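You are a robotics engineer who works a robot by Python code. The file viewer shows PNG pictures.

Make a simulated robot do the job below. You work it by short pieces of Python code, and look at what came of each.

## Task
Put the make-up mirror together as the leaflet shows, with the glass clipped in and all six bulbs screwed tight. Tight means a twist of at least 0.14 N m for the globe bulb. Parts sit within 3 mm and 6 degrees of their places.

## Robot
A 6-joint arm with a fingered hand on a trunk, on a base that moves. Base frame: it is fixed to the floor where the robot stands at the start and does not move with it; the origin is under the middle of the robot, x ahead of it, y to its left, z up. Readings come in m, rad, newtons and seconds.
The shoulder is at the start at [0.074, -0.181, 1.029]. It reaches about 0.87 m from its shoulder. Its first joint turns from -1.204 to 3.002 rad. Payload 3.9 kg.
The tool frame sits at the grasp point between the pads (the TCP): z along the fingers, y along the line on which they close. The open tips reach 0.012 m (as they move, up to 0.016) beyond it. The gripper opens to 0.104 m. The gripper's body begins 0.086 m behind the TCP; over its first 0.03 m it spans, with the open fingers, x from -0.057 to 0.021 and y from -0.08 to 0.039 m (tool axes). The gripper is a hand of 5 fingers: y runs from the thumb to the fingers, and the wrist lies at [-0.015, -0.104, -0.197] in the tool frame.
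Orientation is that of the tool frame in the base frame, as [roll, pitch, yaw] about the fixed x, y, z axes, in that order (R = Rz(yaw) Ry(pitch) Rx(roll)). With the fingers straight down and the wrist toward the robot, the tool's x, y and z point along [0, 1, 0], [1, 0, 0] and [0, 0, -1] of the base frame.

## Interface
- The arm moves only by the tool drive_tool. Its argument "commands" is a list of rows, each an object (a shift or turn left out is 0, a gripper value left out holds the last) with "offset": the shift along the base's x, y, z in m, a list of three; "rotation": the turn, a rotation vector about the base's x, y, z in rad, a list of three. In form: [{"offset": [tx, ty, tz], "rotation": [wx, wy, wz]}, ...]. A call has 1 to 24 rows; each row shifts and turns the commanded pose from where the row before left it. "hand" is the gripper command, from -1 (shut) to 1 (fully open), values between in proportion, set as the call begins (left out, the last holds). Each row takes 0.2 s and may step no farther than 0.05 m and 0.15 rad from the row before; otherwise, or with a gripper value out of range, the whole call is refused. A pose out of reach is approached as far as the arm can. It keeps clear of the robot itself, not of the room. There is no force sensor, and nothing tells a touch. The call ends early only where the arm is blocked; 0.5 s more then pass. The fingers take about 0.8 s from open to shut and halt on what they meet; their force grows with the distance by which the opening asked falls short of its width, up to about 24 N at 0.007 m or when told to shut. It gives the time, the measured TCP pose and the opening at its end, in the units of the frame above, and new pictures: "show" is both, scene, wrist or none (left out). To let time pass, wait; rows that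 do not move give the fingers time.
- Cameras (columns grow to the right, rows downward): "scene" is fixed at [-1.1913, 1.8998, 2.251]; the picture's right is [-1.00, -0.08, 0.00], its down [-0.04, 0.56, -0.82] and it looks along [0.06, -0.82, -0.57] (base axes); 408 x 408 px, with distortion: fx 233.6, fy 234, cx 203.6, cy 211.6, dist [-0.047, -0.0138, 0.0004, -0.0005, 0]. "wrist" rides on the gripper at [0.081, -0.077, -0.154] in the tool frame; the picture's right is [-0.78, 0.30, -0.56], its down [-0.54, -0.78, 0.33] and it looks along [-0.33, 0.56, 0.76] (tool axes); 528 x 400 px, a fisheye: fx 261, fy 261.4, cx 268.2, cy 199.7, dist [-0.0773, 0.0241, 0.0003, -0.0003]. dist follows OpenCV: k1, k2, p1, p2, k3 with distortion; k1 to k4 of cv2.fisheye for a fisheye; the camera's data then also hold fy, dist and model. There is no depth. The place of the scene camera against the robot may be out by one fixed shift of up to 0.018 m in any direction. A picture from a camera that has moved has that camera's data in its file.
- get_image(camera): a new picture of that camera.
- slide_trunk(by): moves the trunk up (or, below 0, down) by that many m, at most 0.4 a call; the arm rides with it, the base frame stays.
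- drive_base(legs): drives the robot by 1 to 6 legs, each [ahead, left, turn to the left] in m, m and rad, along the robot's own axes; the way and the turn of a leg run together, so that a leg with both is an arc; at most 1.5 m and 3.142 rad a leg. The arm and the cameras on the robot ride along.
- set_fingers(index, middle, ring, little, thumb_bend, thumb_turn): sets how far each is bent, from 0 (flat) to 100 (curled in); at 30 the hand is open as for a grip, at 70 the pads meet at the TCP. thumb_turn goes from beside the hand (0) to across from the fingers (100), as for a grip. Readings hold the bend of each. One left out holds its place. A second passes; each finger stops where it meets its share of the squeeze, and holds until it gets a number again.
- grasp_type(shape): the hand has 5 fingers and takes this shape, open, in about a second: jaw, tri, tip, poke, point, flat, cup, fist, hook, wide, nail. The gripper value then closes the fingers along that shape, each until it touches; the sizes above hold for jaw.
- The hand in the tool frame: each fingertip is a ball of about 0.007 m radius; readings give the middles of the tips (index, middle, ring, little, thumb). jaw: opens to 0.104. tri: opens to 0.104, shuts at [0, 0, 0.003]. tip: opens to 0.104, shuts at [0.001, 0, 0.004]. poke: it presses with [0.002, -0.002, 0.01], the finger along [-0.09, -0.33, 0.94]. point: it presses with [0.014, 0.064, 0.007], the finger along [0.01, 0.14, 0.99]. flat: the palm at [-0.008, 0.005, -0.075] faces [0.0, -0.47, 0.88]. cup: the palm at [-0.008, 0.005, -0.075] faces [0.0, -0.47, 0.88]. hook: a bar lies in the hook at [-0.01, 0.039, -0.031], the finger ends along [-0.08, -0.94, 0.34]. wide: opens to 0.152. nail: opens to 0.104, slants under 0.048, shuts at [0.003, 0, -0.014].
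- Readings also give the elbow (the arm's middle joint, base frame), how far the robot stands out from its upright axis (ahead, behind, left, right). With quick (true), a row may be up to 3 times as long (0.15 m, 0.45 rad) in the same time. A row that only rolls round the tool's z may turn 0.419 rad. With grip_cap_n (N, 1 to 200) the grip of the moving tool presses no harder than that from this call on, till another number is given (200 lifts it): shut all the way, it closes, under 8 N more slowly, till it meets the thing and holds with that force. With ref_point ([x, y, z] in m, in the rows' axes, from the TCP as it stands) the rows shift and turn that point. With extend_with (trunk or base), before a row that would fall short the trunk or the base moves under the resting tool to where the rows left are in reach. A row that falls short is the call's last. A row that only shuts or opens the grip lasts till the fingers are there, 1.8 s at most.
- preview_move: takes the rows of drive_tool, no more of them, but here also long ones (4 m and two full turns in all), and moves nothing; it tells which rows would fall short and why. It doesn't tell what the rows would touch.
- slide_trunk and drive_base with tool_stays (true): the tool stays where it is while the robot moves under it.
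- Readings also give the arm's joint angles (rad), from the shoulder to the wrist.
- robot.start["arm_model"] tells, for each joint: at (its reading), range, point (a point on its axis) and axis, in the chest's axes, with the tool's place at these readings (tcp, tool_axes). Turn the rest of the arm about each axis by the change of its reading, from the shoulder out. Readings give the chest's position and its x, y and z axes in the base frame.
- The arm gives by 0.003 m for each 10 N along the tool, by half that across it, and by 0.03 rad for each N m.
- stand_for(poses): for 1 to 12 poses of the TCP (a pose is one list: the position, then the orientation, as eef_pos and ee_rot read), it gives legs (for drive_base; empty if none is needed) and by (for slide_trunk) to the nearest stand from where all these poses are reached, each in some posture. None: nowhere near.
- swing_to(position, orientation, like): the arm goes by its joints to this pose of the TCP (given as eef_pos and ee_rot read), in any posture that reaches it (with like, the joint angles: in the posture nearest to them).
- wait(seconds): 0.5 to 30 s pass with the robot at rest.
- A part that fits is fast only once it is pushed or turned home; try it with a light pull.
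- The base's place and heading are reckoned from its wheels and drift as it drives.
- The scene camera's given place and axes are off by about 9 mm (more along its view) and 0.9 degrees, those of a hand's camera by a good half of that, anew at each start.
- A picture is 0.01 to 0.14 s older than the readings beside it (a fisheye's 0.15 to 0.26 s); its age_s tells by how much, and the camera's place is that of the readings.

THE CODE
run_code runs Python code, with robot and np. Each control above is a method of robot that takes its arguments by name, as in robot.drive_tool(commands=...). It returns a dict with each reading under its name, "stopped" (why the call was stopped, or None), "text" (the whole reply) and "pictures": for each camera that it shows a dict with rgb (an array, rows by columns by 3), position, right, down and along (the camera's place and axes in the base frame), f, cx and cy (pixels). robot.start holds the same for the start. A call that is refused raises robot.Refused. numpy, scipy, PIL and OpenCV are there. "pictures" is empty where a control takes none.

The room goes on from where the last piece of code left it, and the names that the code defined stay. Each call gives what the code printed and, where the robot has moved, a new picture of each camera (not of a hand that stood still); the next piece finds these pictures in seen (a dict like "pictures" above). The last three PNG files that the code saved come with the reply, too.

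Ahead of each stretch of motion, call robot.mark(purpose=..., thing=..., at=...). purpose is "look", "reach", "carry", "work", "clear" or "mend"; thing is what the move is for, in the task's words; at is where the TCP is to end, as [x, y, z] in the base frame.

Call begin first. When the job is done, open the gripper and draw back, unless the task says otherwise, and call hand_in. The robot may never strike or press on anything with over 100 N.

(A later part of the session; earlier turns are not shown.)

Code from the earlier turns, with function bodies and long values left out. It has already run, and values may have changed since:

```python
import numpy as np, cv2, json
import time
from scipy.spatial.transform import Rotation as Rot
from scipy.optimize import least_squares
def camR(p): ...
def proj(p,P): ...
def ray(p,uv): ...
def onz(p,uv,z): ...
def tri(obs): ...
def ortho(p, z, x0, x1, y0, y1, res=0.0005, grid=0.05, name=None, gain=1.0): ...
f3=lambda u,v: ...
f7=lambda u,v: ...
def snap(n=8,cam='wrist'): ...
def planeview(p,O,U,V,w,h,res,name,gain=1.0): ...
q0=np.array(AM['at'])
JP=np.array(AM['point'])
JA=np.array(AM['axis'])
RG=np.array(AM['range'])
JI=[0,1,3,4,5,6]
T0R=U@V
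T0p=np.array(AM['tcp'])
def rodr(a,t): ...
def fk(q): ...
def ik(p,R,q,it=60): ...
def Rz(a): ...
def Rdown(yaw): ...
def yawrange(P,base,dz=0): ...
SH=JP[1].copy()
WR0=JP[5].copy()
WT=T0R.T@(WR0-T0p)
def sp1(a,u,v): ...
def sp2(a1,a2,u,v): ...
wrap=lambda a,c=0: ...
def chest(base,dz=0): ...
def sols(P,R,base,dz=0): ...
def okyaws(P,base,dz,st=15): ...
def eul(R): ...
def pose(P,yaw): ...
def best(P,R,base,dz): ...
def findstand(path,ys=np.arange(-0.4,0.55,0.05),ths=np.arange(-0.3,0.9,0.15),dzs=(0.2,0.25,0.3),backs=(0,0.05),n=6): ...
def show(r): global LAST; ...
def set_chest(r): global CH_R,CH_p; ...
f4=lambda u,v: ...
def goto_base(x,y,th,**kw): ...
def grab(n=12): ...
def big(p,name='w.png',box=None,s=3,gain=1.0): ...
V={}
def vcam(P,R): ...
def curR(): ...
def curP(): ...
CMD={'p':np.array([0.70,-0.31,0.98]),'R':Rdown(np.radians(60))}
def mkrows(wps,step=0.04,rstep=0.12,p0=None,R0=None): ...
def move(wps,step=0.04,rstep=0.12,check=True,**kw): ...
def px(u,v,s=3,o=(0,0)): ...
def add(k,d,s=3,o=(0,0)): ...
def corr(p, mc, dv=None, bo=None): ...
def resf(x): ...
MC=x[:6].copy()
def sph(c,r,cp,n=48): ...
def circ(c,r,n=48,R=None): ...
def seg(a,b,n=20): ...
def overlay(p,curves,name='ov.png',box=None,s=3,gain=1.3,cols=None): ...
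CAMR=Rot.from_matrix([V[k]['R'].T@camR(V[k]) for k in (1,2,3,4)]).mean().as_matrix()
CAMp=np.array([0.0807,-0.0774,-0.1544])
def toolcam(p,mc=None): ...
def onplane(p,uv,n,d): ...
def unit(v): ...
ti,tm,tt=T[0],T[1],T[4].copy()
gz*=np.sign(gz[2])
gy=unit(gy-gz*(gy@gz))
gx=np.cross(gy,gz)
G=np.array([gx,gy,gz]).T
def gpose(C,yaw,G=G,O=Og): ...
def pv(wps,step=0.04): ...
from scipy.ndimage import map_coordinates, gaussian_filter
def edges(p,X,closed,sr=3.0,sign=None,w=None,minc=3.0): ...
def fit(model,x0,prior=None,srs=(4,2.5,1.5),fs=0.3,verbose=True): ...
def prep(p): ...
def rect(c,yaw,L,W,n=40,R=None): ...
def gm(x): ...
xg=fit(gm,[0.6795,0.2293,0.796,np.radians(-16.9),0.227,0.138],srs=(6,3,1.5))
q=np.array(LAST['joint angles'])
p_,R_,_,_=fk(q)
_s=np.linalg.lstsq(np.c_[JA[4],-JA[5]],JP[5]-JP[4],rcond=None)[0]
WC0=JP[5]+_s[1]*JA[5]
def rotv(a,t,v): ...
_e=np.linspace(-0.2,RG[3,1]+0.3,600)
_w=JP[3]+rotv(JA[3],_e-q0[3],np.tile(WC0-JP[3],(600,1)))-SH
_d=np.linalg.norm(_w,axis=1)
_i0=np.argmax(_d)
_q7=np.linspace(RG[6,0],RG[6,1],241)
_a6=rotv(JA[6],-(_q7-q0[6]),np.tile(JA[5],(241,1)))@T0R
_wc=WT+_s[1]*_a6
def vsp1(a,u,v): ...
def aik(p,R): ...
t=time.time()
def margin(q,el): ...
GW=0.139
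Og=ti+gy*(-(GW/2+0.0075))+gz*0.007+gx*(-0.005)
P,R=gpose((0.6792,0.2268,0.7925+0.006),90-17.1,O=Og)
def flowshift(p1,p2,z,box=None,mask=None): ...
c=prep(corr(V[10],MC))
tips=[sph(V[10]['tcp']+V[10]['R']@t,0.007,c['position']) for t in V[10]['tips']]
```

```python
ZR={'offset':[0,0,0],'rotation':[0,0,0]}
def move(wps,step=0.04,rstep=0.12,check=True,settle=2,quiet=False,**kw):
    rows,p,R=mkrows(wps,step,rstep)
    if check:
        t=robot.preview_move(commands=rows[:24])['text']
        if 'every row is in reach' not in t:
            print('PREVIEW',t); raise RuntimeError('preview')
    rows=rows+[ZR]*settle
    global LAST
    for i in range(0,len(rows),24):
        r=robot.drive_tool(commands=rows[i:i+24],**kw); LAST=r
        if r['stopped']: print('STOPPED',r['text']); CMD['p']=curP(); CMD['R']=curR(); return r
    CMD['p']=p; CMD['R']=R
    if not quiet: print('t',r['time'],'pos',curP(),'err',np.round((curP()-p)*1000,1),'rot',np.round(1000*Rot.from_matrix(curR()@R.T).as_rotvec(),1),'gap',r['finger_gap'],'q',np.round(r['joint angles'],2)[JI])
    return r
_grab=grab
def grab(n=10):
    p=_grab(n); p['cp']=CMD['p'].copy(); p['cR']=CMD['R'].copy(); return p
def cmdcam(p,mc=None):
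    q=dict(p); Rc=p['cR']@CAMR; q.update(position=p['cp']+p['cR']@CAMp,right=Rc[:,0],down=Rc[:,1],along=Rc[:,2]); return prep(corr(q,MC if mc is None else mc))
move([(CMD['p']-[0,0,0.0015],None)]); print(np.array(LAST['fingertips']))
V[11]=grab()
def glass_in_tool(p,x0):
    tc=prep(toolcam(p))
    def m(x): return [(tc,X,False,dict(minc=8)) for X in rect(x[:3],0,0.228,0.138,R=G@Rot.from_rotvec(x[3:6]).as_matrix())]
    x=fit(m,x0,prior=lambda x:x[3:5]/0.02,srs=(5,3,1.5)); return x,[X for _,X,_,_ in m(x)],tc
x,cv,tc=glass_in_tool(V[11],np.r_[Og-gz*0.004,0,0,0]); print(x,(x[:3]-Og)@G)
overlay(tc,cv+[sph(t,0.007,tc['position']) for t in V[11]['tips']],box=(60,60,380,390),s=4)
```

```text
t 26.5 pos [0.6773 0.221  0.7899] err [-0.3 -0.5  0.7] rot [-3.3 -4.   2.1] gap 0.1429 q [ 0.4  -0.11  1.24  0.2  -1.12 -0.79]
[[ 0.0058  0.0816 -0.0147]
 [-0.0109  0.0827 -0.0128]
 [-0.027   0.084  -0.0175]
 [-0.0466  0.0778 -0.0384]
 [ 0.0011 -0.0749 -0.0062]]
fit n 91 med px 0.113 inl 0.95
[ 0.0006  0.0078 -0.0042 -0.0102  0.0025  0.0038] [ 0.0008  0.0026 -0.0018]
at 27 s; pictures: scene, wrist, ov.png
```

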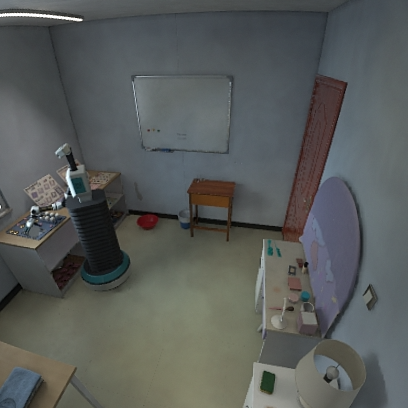

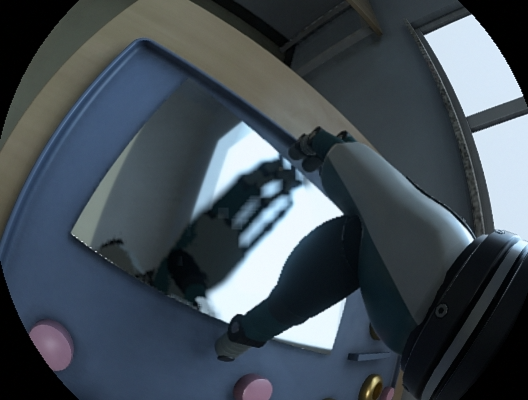

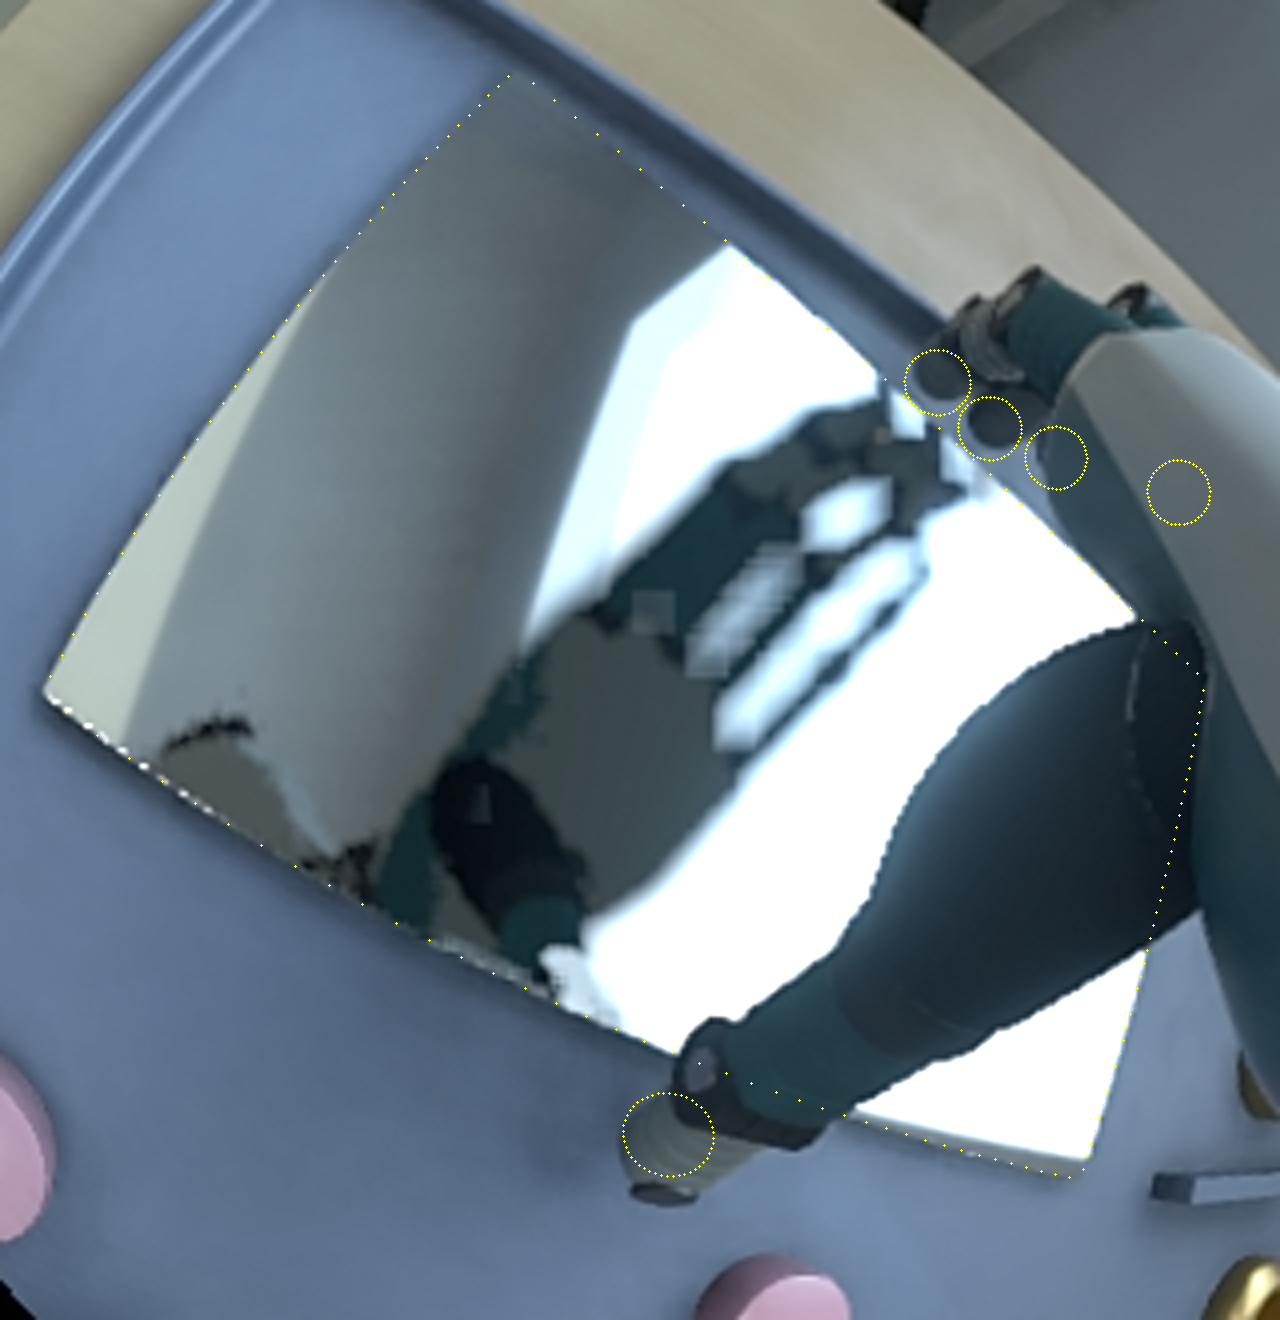

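```python
msk=np.zeros((400,528),bool); msk[20:395,10:290]=True
yy,xx=np.mgrid[:400,:528]; msk&=np.hypot(xx-268,yy-200)<255
gm_=np.zeros((400,528),np.uint8); cv2.fillPoly(gm_,[np.vstack([proj(tc,X) for X in cv]).astype(np.int32)],1); gm_=cv2.dilate(gm_,np.ones((15,15)))
msk&=gm_==0; msk[300:370,205:]=False; msk[120:200,275:]=False
Xo=onz(cmdcam(V[11]),np.c_[xx.ravel(),yy.ravel()],0.792).reshape(400,528,3)
msk&=(Xo[...,0]>0.5)&(Xo[...,1]<0.41)&(Xo[...,0]<0.9)&(Xo[...,1]>0.0)
ref=cmdcam(V[11])
for i in range(2):
    move([(CMD['p']-[0,0,0.002],None)]); print(np.array(LAST['fingertips'])[[0,1,4]])
    V[12+i]=grab(); c=cmdcam(V[12+i]); print('cmd',1000*(c['position']-ref['position']),'seen',1000*flowshift(ref,c,0.792,mask=msk)[:6])
    x,cv2_,tc2=glass_in_tool(V[12+i],x); print((x[:3]-Og)@G,x[3:])
overlay(tc2,cv2_+[sph(t,0.007,tc['position']) for t in V[11]['tips']],box=(180,100,380,390),s=5)
```

```text
t 27.2 pos [0.6782 0.2199 0.7884] err [ 0.6 -1.6  1.2] rot [-2.7 -2.1  2.1] gap 0.1429 q [ 0.4  -0.11  1.23  0.2  -1.12 -0.8 ]
[[ 0.0058  0.0816 -0.0147]
 [-0.0109  0.0827 -0.0128]
 [ 0.0011 -0.0749 -0.0062]]
cmd [ 0.  0. -2.] seen [-0.184  -0.4178 -2.1165  0.8152  0.2871  0.2543]
fit n 91 med px 0.118 inl 0.9
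[ 0.0005  0.0028 -0.0042] [-0.0054  0.0084  0.0027]
t 27.9 pos [0.6786 0.2198 0.7854] err [ 1.  -1.7  0.2] rot [-2.7 -2.1  2.1] gap 0.1429 q [ 0.4  -0.11  1.22  0.21 -1.11 -0.8 ]
[[ 0.0058  0.0816 -0.0147]
 [-0.0109  0.0827 -0.0128]
 [ 0.0011 -0.0749 -0.0062]]
cmd [ 0.  0. -4.] seen [-0.0371 -0.8441 -4.7902  0.782  -0.347   0.12  ]
fit n 88 med px 0.133 inl 0.83
[ 0.0007  0.0031 -0.0072] [0.0026 0.0168 0.0023]
at 28 s; pictures: scene, wrist, ov.png
```

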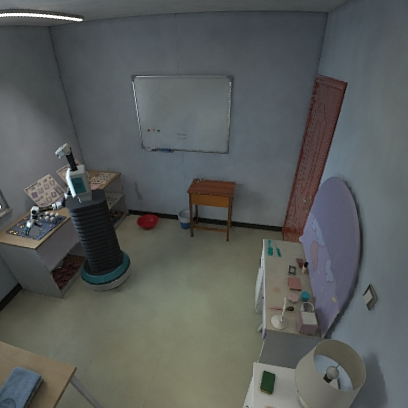

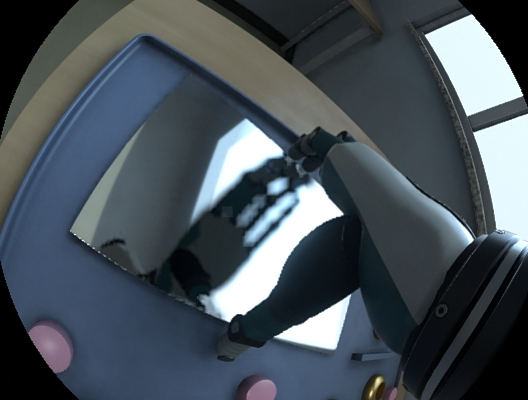

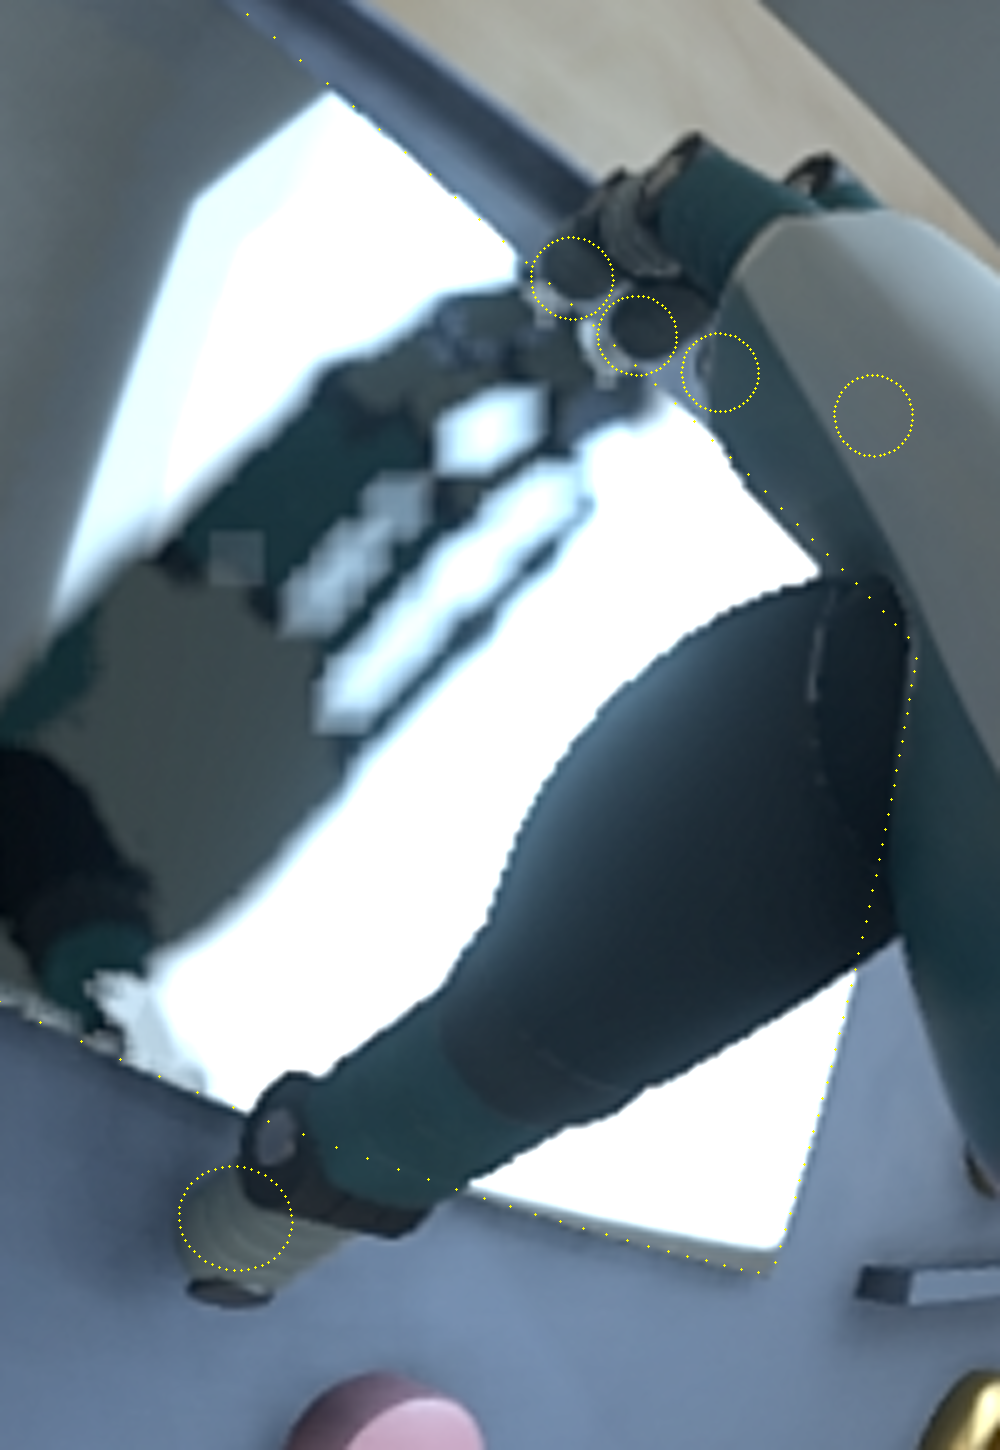

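```python
gyw=CMD['R']@gy
move([(CMD['p']+gyw*0.003,None),(CMD['p']+gyw*0.003-[0,0,0.002],None)]); print(np.array(LAST['fingertips'])[[0,1,4]])
V[14]=grab(); c=cmdcam(V[14]); print('cmd',1000*(c['position']-ref['position']),'seen',1000*flowshift(ref,c,0.792,mask=msk)[:6])
x,cv2_,tc2=glass_in_tool(V[14],x); print((x[:3]-Og)@G,x[3:])
overlay(tc2,cv2_+[sph(t,0.007,tc['position']) for t in V[14]['tips']],box=(180,100,380,390),s=5)
```

```text
t 28.8 pos [0.679  0.2244 0.7847] err [ 0.5 -0.   1.5] rot [-2.4 -4.3  0.3] gap 0.1429 q [ 0.41 -0.12  1.2   0.2  -1.1  -0.8 ]
[[ 0.0058  0.0816 -0.0147]
 [-0.0109  0.0827 -0.0128]
 [ 0.0011 -0.0749 -0.0062]]
cmd [ 0.8821  2.8674 -6.    ] seen [ 1.382   3.6342 -7.1684  0.7337  0.1164  0.2758]
fit n 80 med px 0.164 inl 0.78
[ 0.0012  0.004  -0.0068] [ 0.0362  0.0053 -0.0024]
at 29 s; pictures: scene, wrist, ov.png
```

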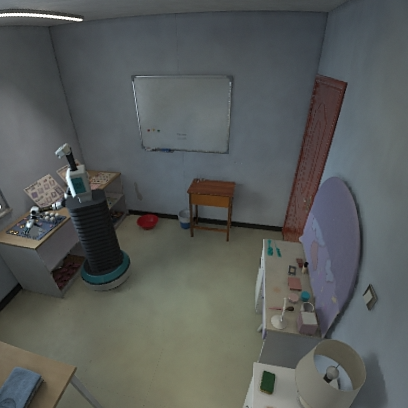

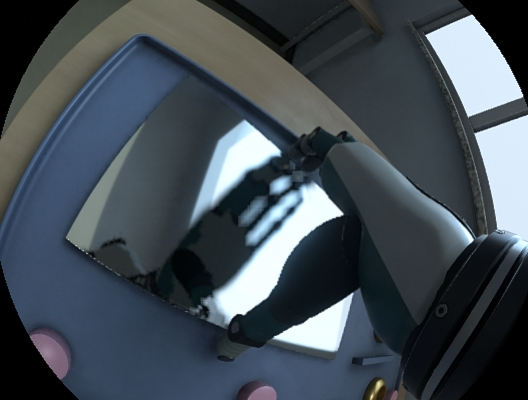

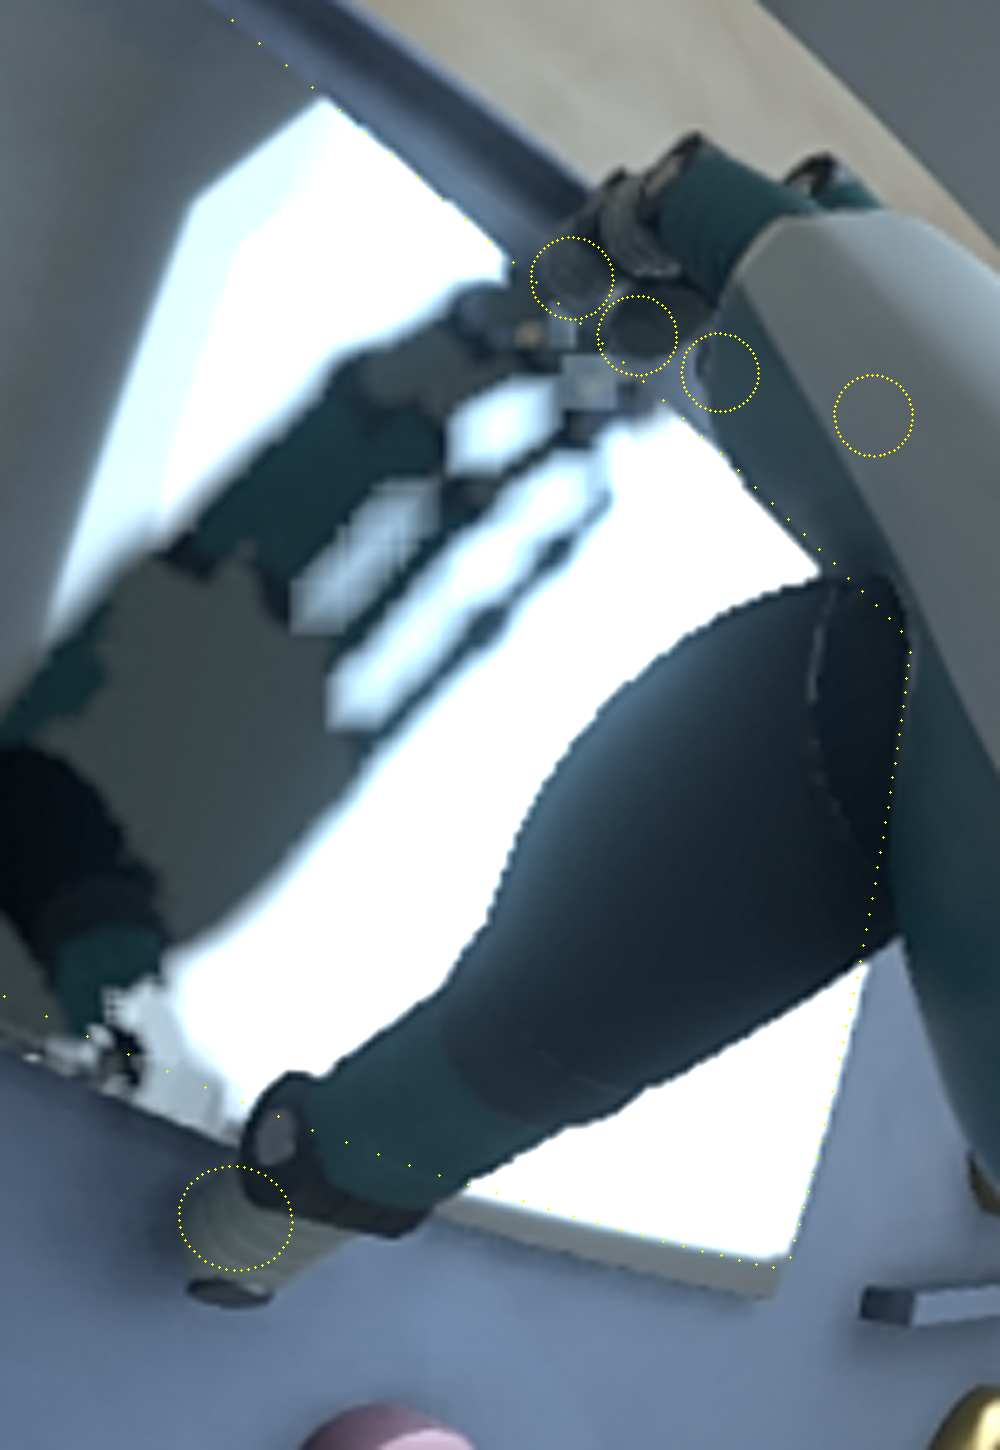

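```python
move([(CMD['p']-[0,0,0.002],None)]); print(np.array(LAST['fingertips'])[[0,1,4]])
V[15]=grab(); c=cmdcam(V[15]); print('cmd',1000*(c['position']-ref['position']),'seen',1000*flowshift(ref,c,0.792,mask=msk)[:6])
tc2=prep(toolcam(V[15]))
overlay(tc2,[sph(t,0.007,tc['position']) for t in V[15]['tips']],box=(180,100,380,390),s=5)
```

```text
t 29.5 pos [0.6792 0.2237 0.7826] err [ 0.7 -0.7  1.4] rot [-2.4 -4.3  0.3] gap 0.1429 q [ 0.41 -0.11  1.19  0.21 -1.09 -0.8 ]
[[ 0.0058  0.0816 -0.0147]
 [-0.0109  0.0827 -0.0128]
 [ 0.0011 -0.0749 -0.0062]]
cmd [ 0.8821  2.8674 -8.    ] seen [ 1.5744  2.6902 -8.3343  1.5883 -0.769   0.1805]
at 30 s; pictures: scene, wrist, ov.png
```

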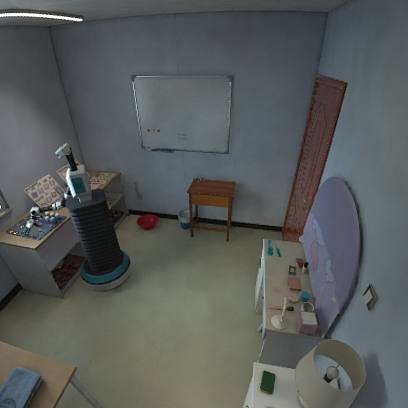

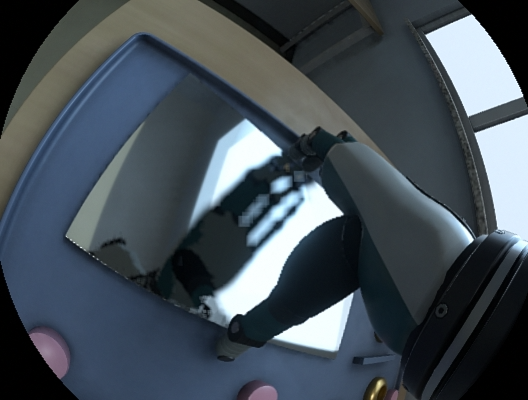

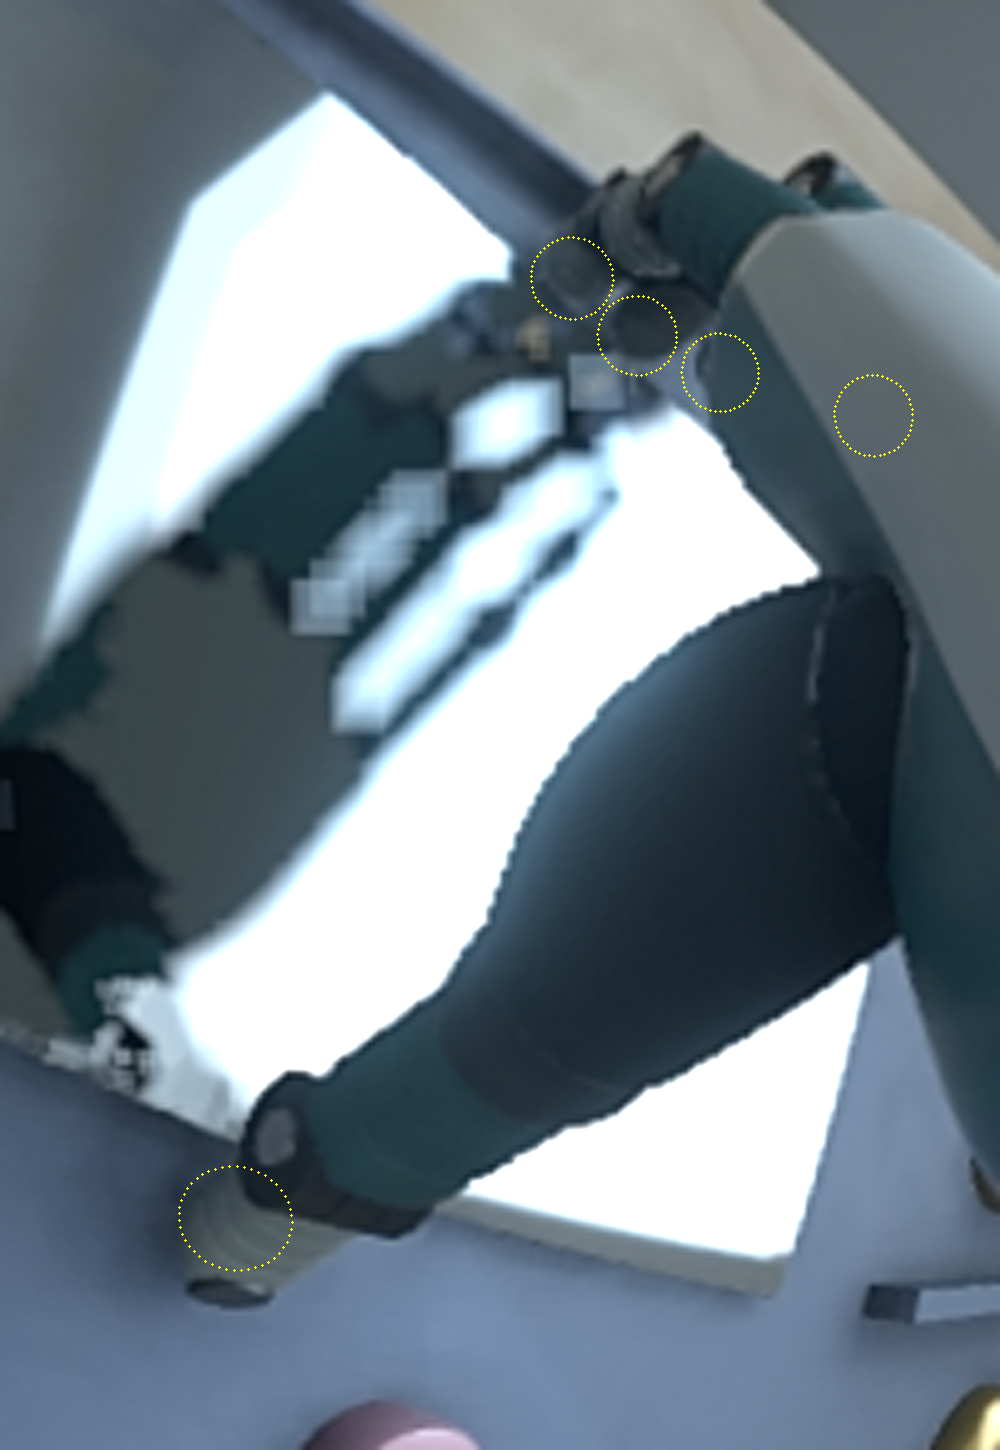

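```python
move([(CMD['p']-[0,0,0.0015],None)]); print(np.array(LAST['fingertips'])[[0,1,4]])
V[16]=grab(); c=cmdcam(V[16]); print('cmd',1000*(c['position']-ref['position']),'seen',1000*flowshift(ref,c,0.792,mask=msk)[:6])
tc2=prep(toolcam(V[16]))
overlay(tc2,[sph(t,0.007,tc['position']) for t in V[16]['tips']],box=(180,100,380,390),s=5)
```

```text
t 30.2 pos [0.679  0.2243 0.7823] err [ 0.5 -0.1  2.6] rot [ 2.7 -5.   0.9] gap 0.143 q [ 0.41 -0.11  1.19  0.21 -1.08 -0.8 ]
[[ 0.0063  0.0814 -0.0147]
 [-0.0112  0.0833 -0.0144]
 [ 0.0011 -0.0749 -0.0062]]
cmd [ 0.8821  2.8674 -9.5   ] seen [ 1.5924  2.821  -9.3259  4.5509 -2.8695  0.1035]
at 30 s; pictures: scene, wrist, ov.png
```

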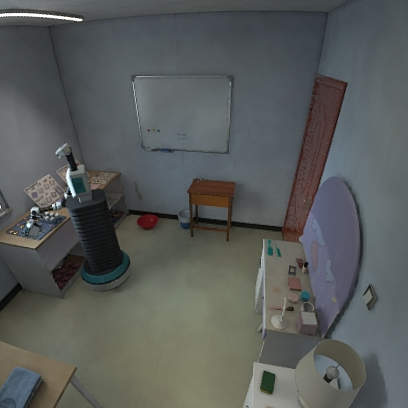

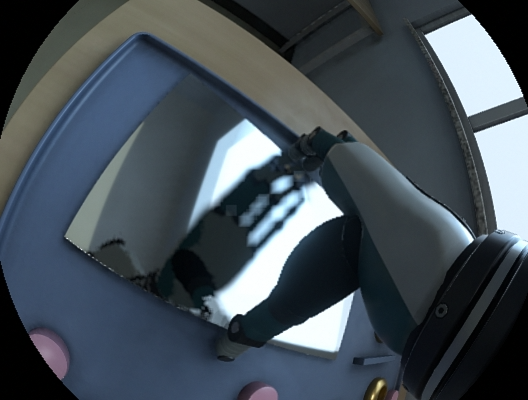

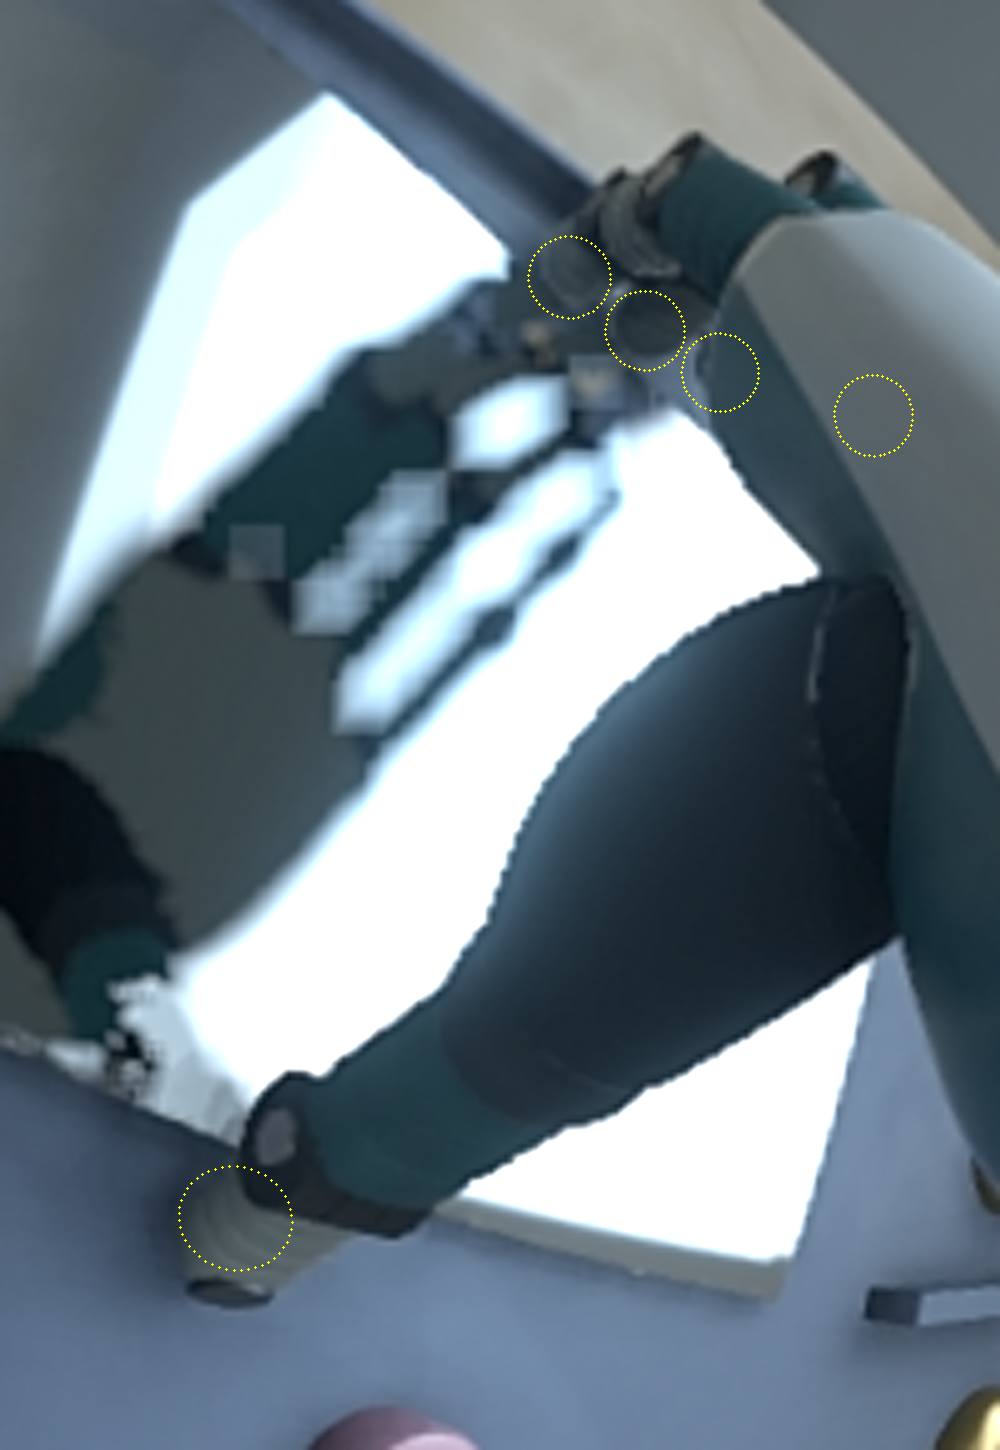

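```python
r=show(robot.set_fingers(thumb_bend=45,thumb_turn=100)); print(np.array(r['fingertips']))
r=show(robot.wait(seconds=0.5)); print(np.array(r['fingertips']))
V[17]=grab(); c=cmdcam(V[17]); print('cmd',1000*(c['position']-ref['position']),'seen',1000*flowshift(ref,c,0.792,mask=msk)[:6])
tc2=prep(toolcam(V[17]))
overlay(tc2,[sph(t,0.007,tc['position']) for t in V[17]['tips']],box=(180,100,380,390),s=5)
```

```text
t 31.5 stopped None pos [0.6787 0.2232 0.7835] rot [-3.074  0.119  2.822] gap 0.1342 q [ 0.42 -0.12  0.    1.19  0.2  -1.09 -0.8 ] bend [14.0, 15.0, 13.0, 0.0, 17.0, 100.0]
[[ 0.0059  0.0824 -0.0145]
 [-0.011   0.0832 -0.0137]
 [-0.027   0.084  -0.0175]
 [-0.0466  0.0778 -0.0384]
 [-0.0038 -0.0647 -0.0012]]
t 32.0 stopped None pos [0.6796 0.2216 0.7841] rot [-3.075  0.123  2.825] gap 0.1341 q [ 0.42 -0.11  0.    1.19  0.2  -1.09 -0.8 ] bend [14.0, 16.0, 13.0, 0.0, 21.0, 100.0]
[[ 0.0048  0.0823 -0.0151]
 [-0.011   0.0832 -0.0137]
 [-0.027   0.084  -0.0175]
 [-0.0466  0.0778 -0.0384]
 [-0.0018 -0.0648 -0.0016]]
cmd [ 0.8821  2.8674 -9.5   ] seen [ 2.0733  2.4166 -7.0448 -2.4733  0.7167  0.6794]
at 32 s; pictures: scene, wrist, ov.png
```

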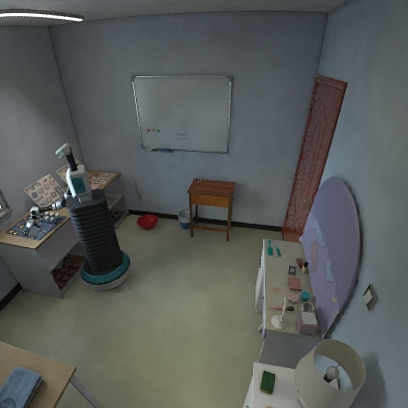

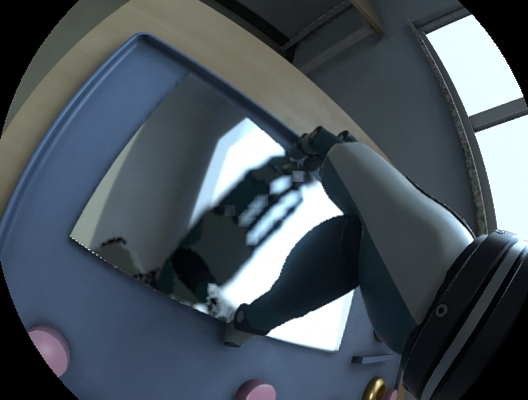

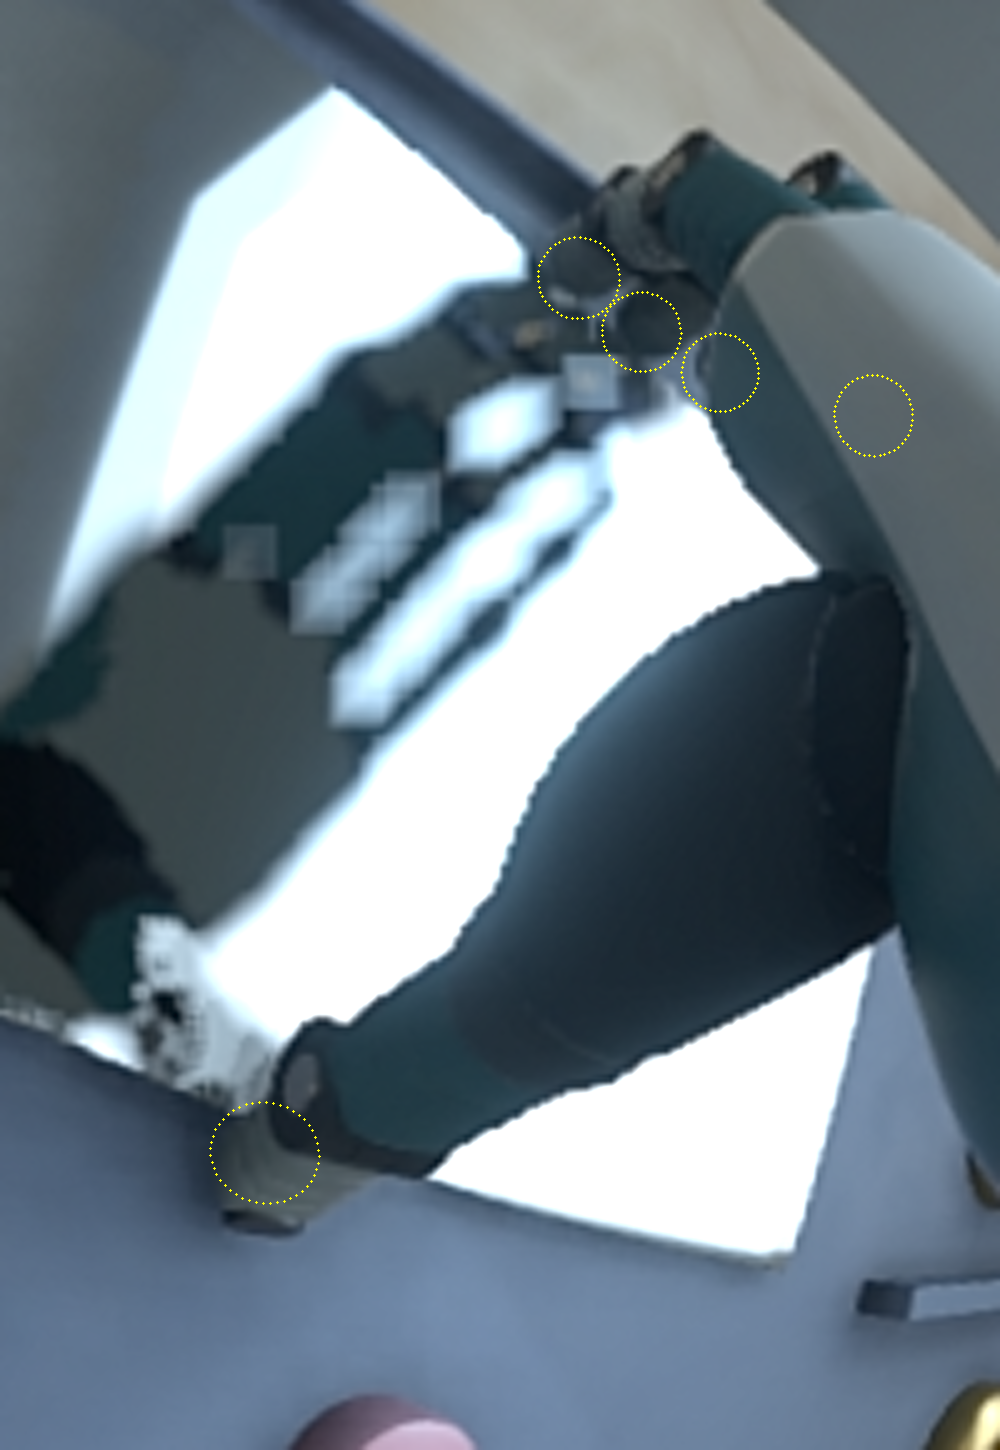

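```python
robot.mark(purpose='carry',thing='glass',at=[0.612,-0.385,0.80])
move([(CMD['p']+[0,0,0.014],None,0.003)]); print(np.array(LAST['fingertips'])[[0,1,4]])
V[18]=grab(); c=cmdcam(V[18]); print('cmd',1000*(c['position']-ref['position']),'seen',1000*flowshift(ref,c,0.792,mask=msk)[:6])
for k in (17,18):
    x,cv2_,tc2=glass_in_tool(V[k],np.r_[Og+G@[0.001,0.004,-0.008],0,0,0]); print((x[:3]-Og)@G,x[3:])
overlay(tc2,cv2_+[sph(t,0.007,tc['position']) for t in V[18]['tips']],box=(50,50,380,390),s=4)
```

```text
t 34.0 pos [0.6787 0.223  0.7955] err [ 0.2 -1.4  1.8] rot [-3.6 -1.8  1. ] gap 0.1116 q [ 0.41 -0.12  1.24  0.2  -1.13 -0.78]
[[ 0.0053  0.0816 -0.0139]
 [-0.0127  0.082  -0.0132]
 [-0.0011 -0.0425  0.005 ]]
cmd [0.8821 2.8674 4.5   ] seen [ 1.5439  3.4992  4.863   0.9025  2.908  -2.7459]
fit n 90 med px 0.142 inl 0.83
[ 0.0005  0.0031 -0.0091] [-0.003   0.0117 -0.0179]
fit n 50 med px 0.602 inl 0.5
[-0.0004  0.0065 -0.0021] [-0.0283  0.0067 -0.0142]
at 34 s; pictures: scene, wrist, ov.png
```

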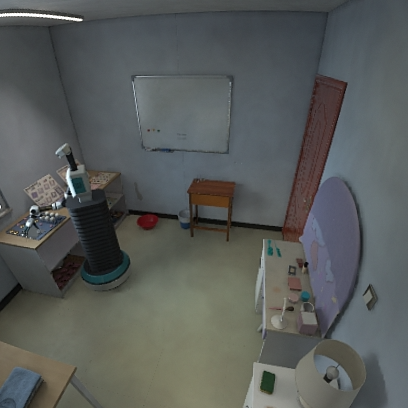

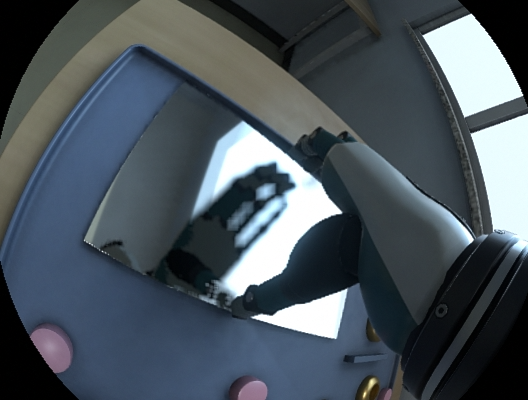

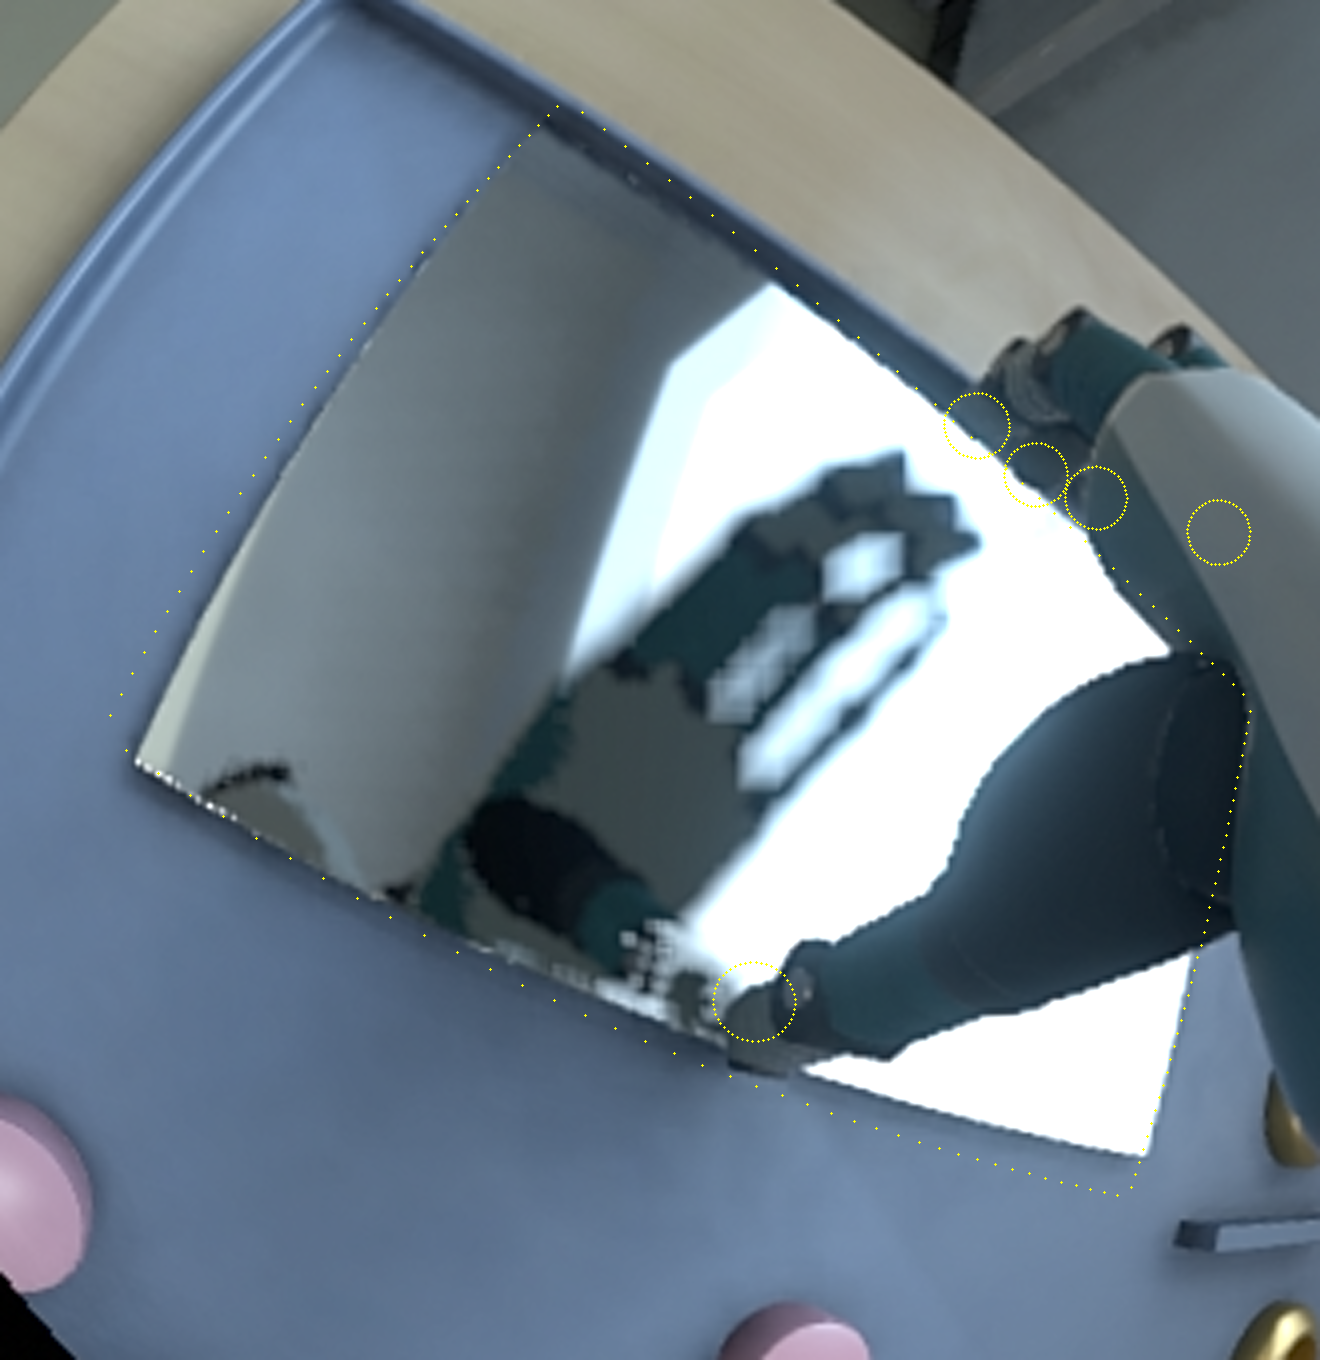

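```python
cs=[cmdcam(V[18])]
xg2=fit(gm,[0.682,0.237,0.7955,-0.30,0.228,0.138],prior=lambda x:(x[4:6]-[0.228,0.138])/0.0001,srs=(5,3,1.5)); print(xg2,np.degrees(xg2[3]))
ortho(cs[0],xg2[2],0.52,0.86,0.08,0.38,res=0.0003,grid=0.02,name='o.png',gain=1.5)
big(V[18],'a.png',(190,255,310,345),10,1.8)
big(V[17],'b.png',(250,110,350,200),12,2.5)
```

```text
fit n 77 med px 0.133 inl 0.96
[ 0.6841  0.2408  0.7937 -0.2307  0.228   0.138 ] -13.215962877341951
at 34 s; pictures: o.png, a.png, b.png
```

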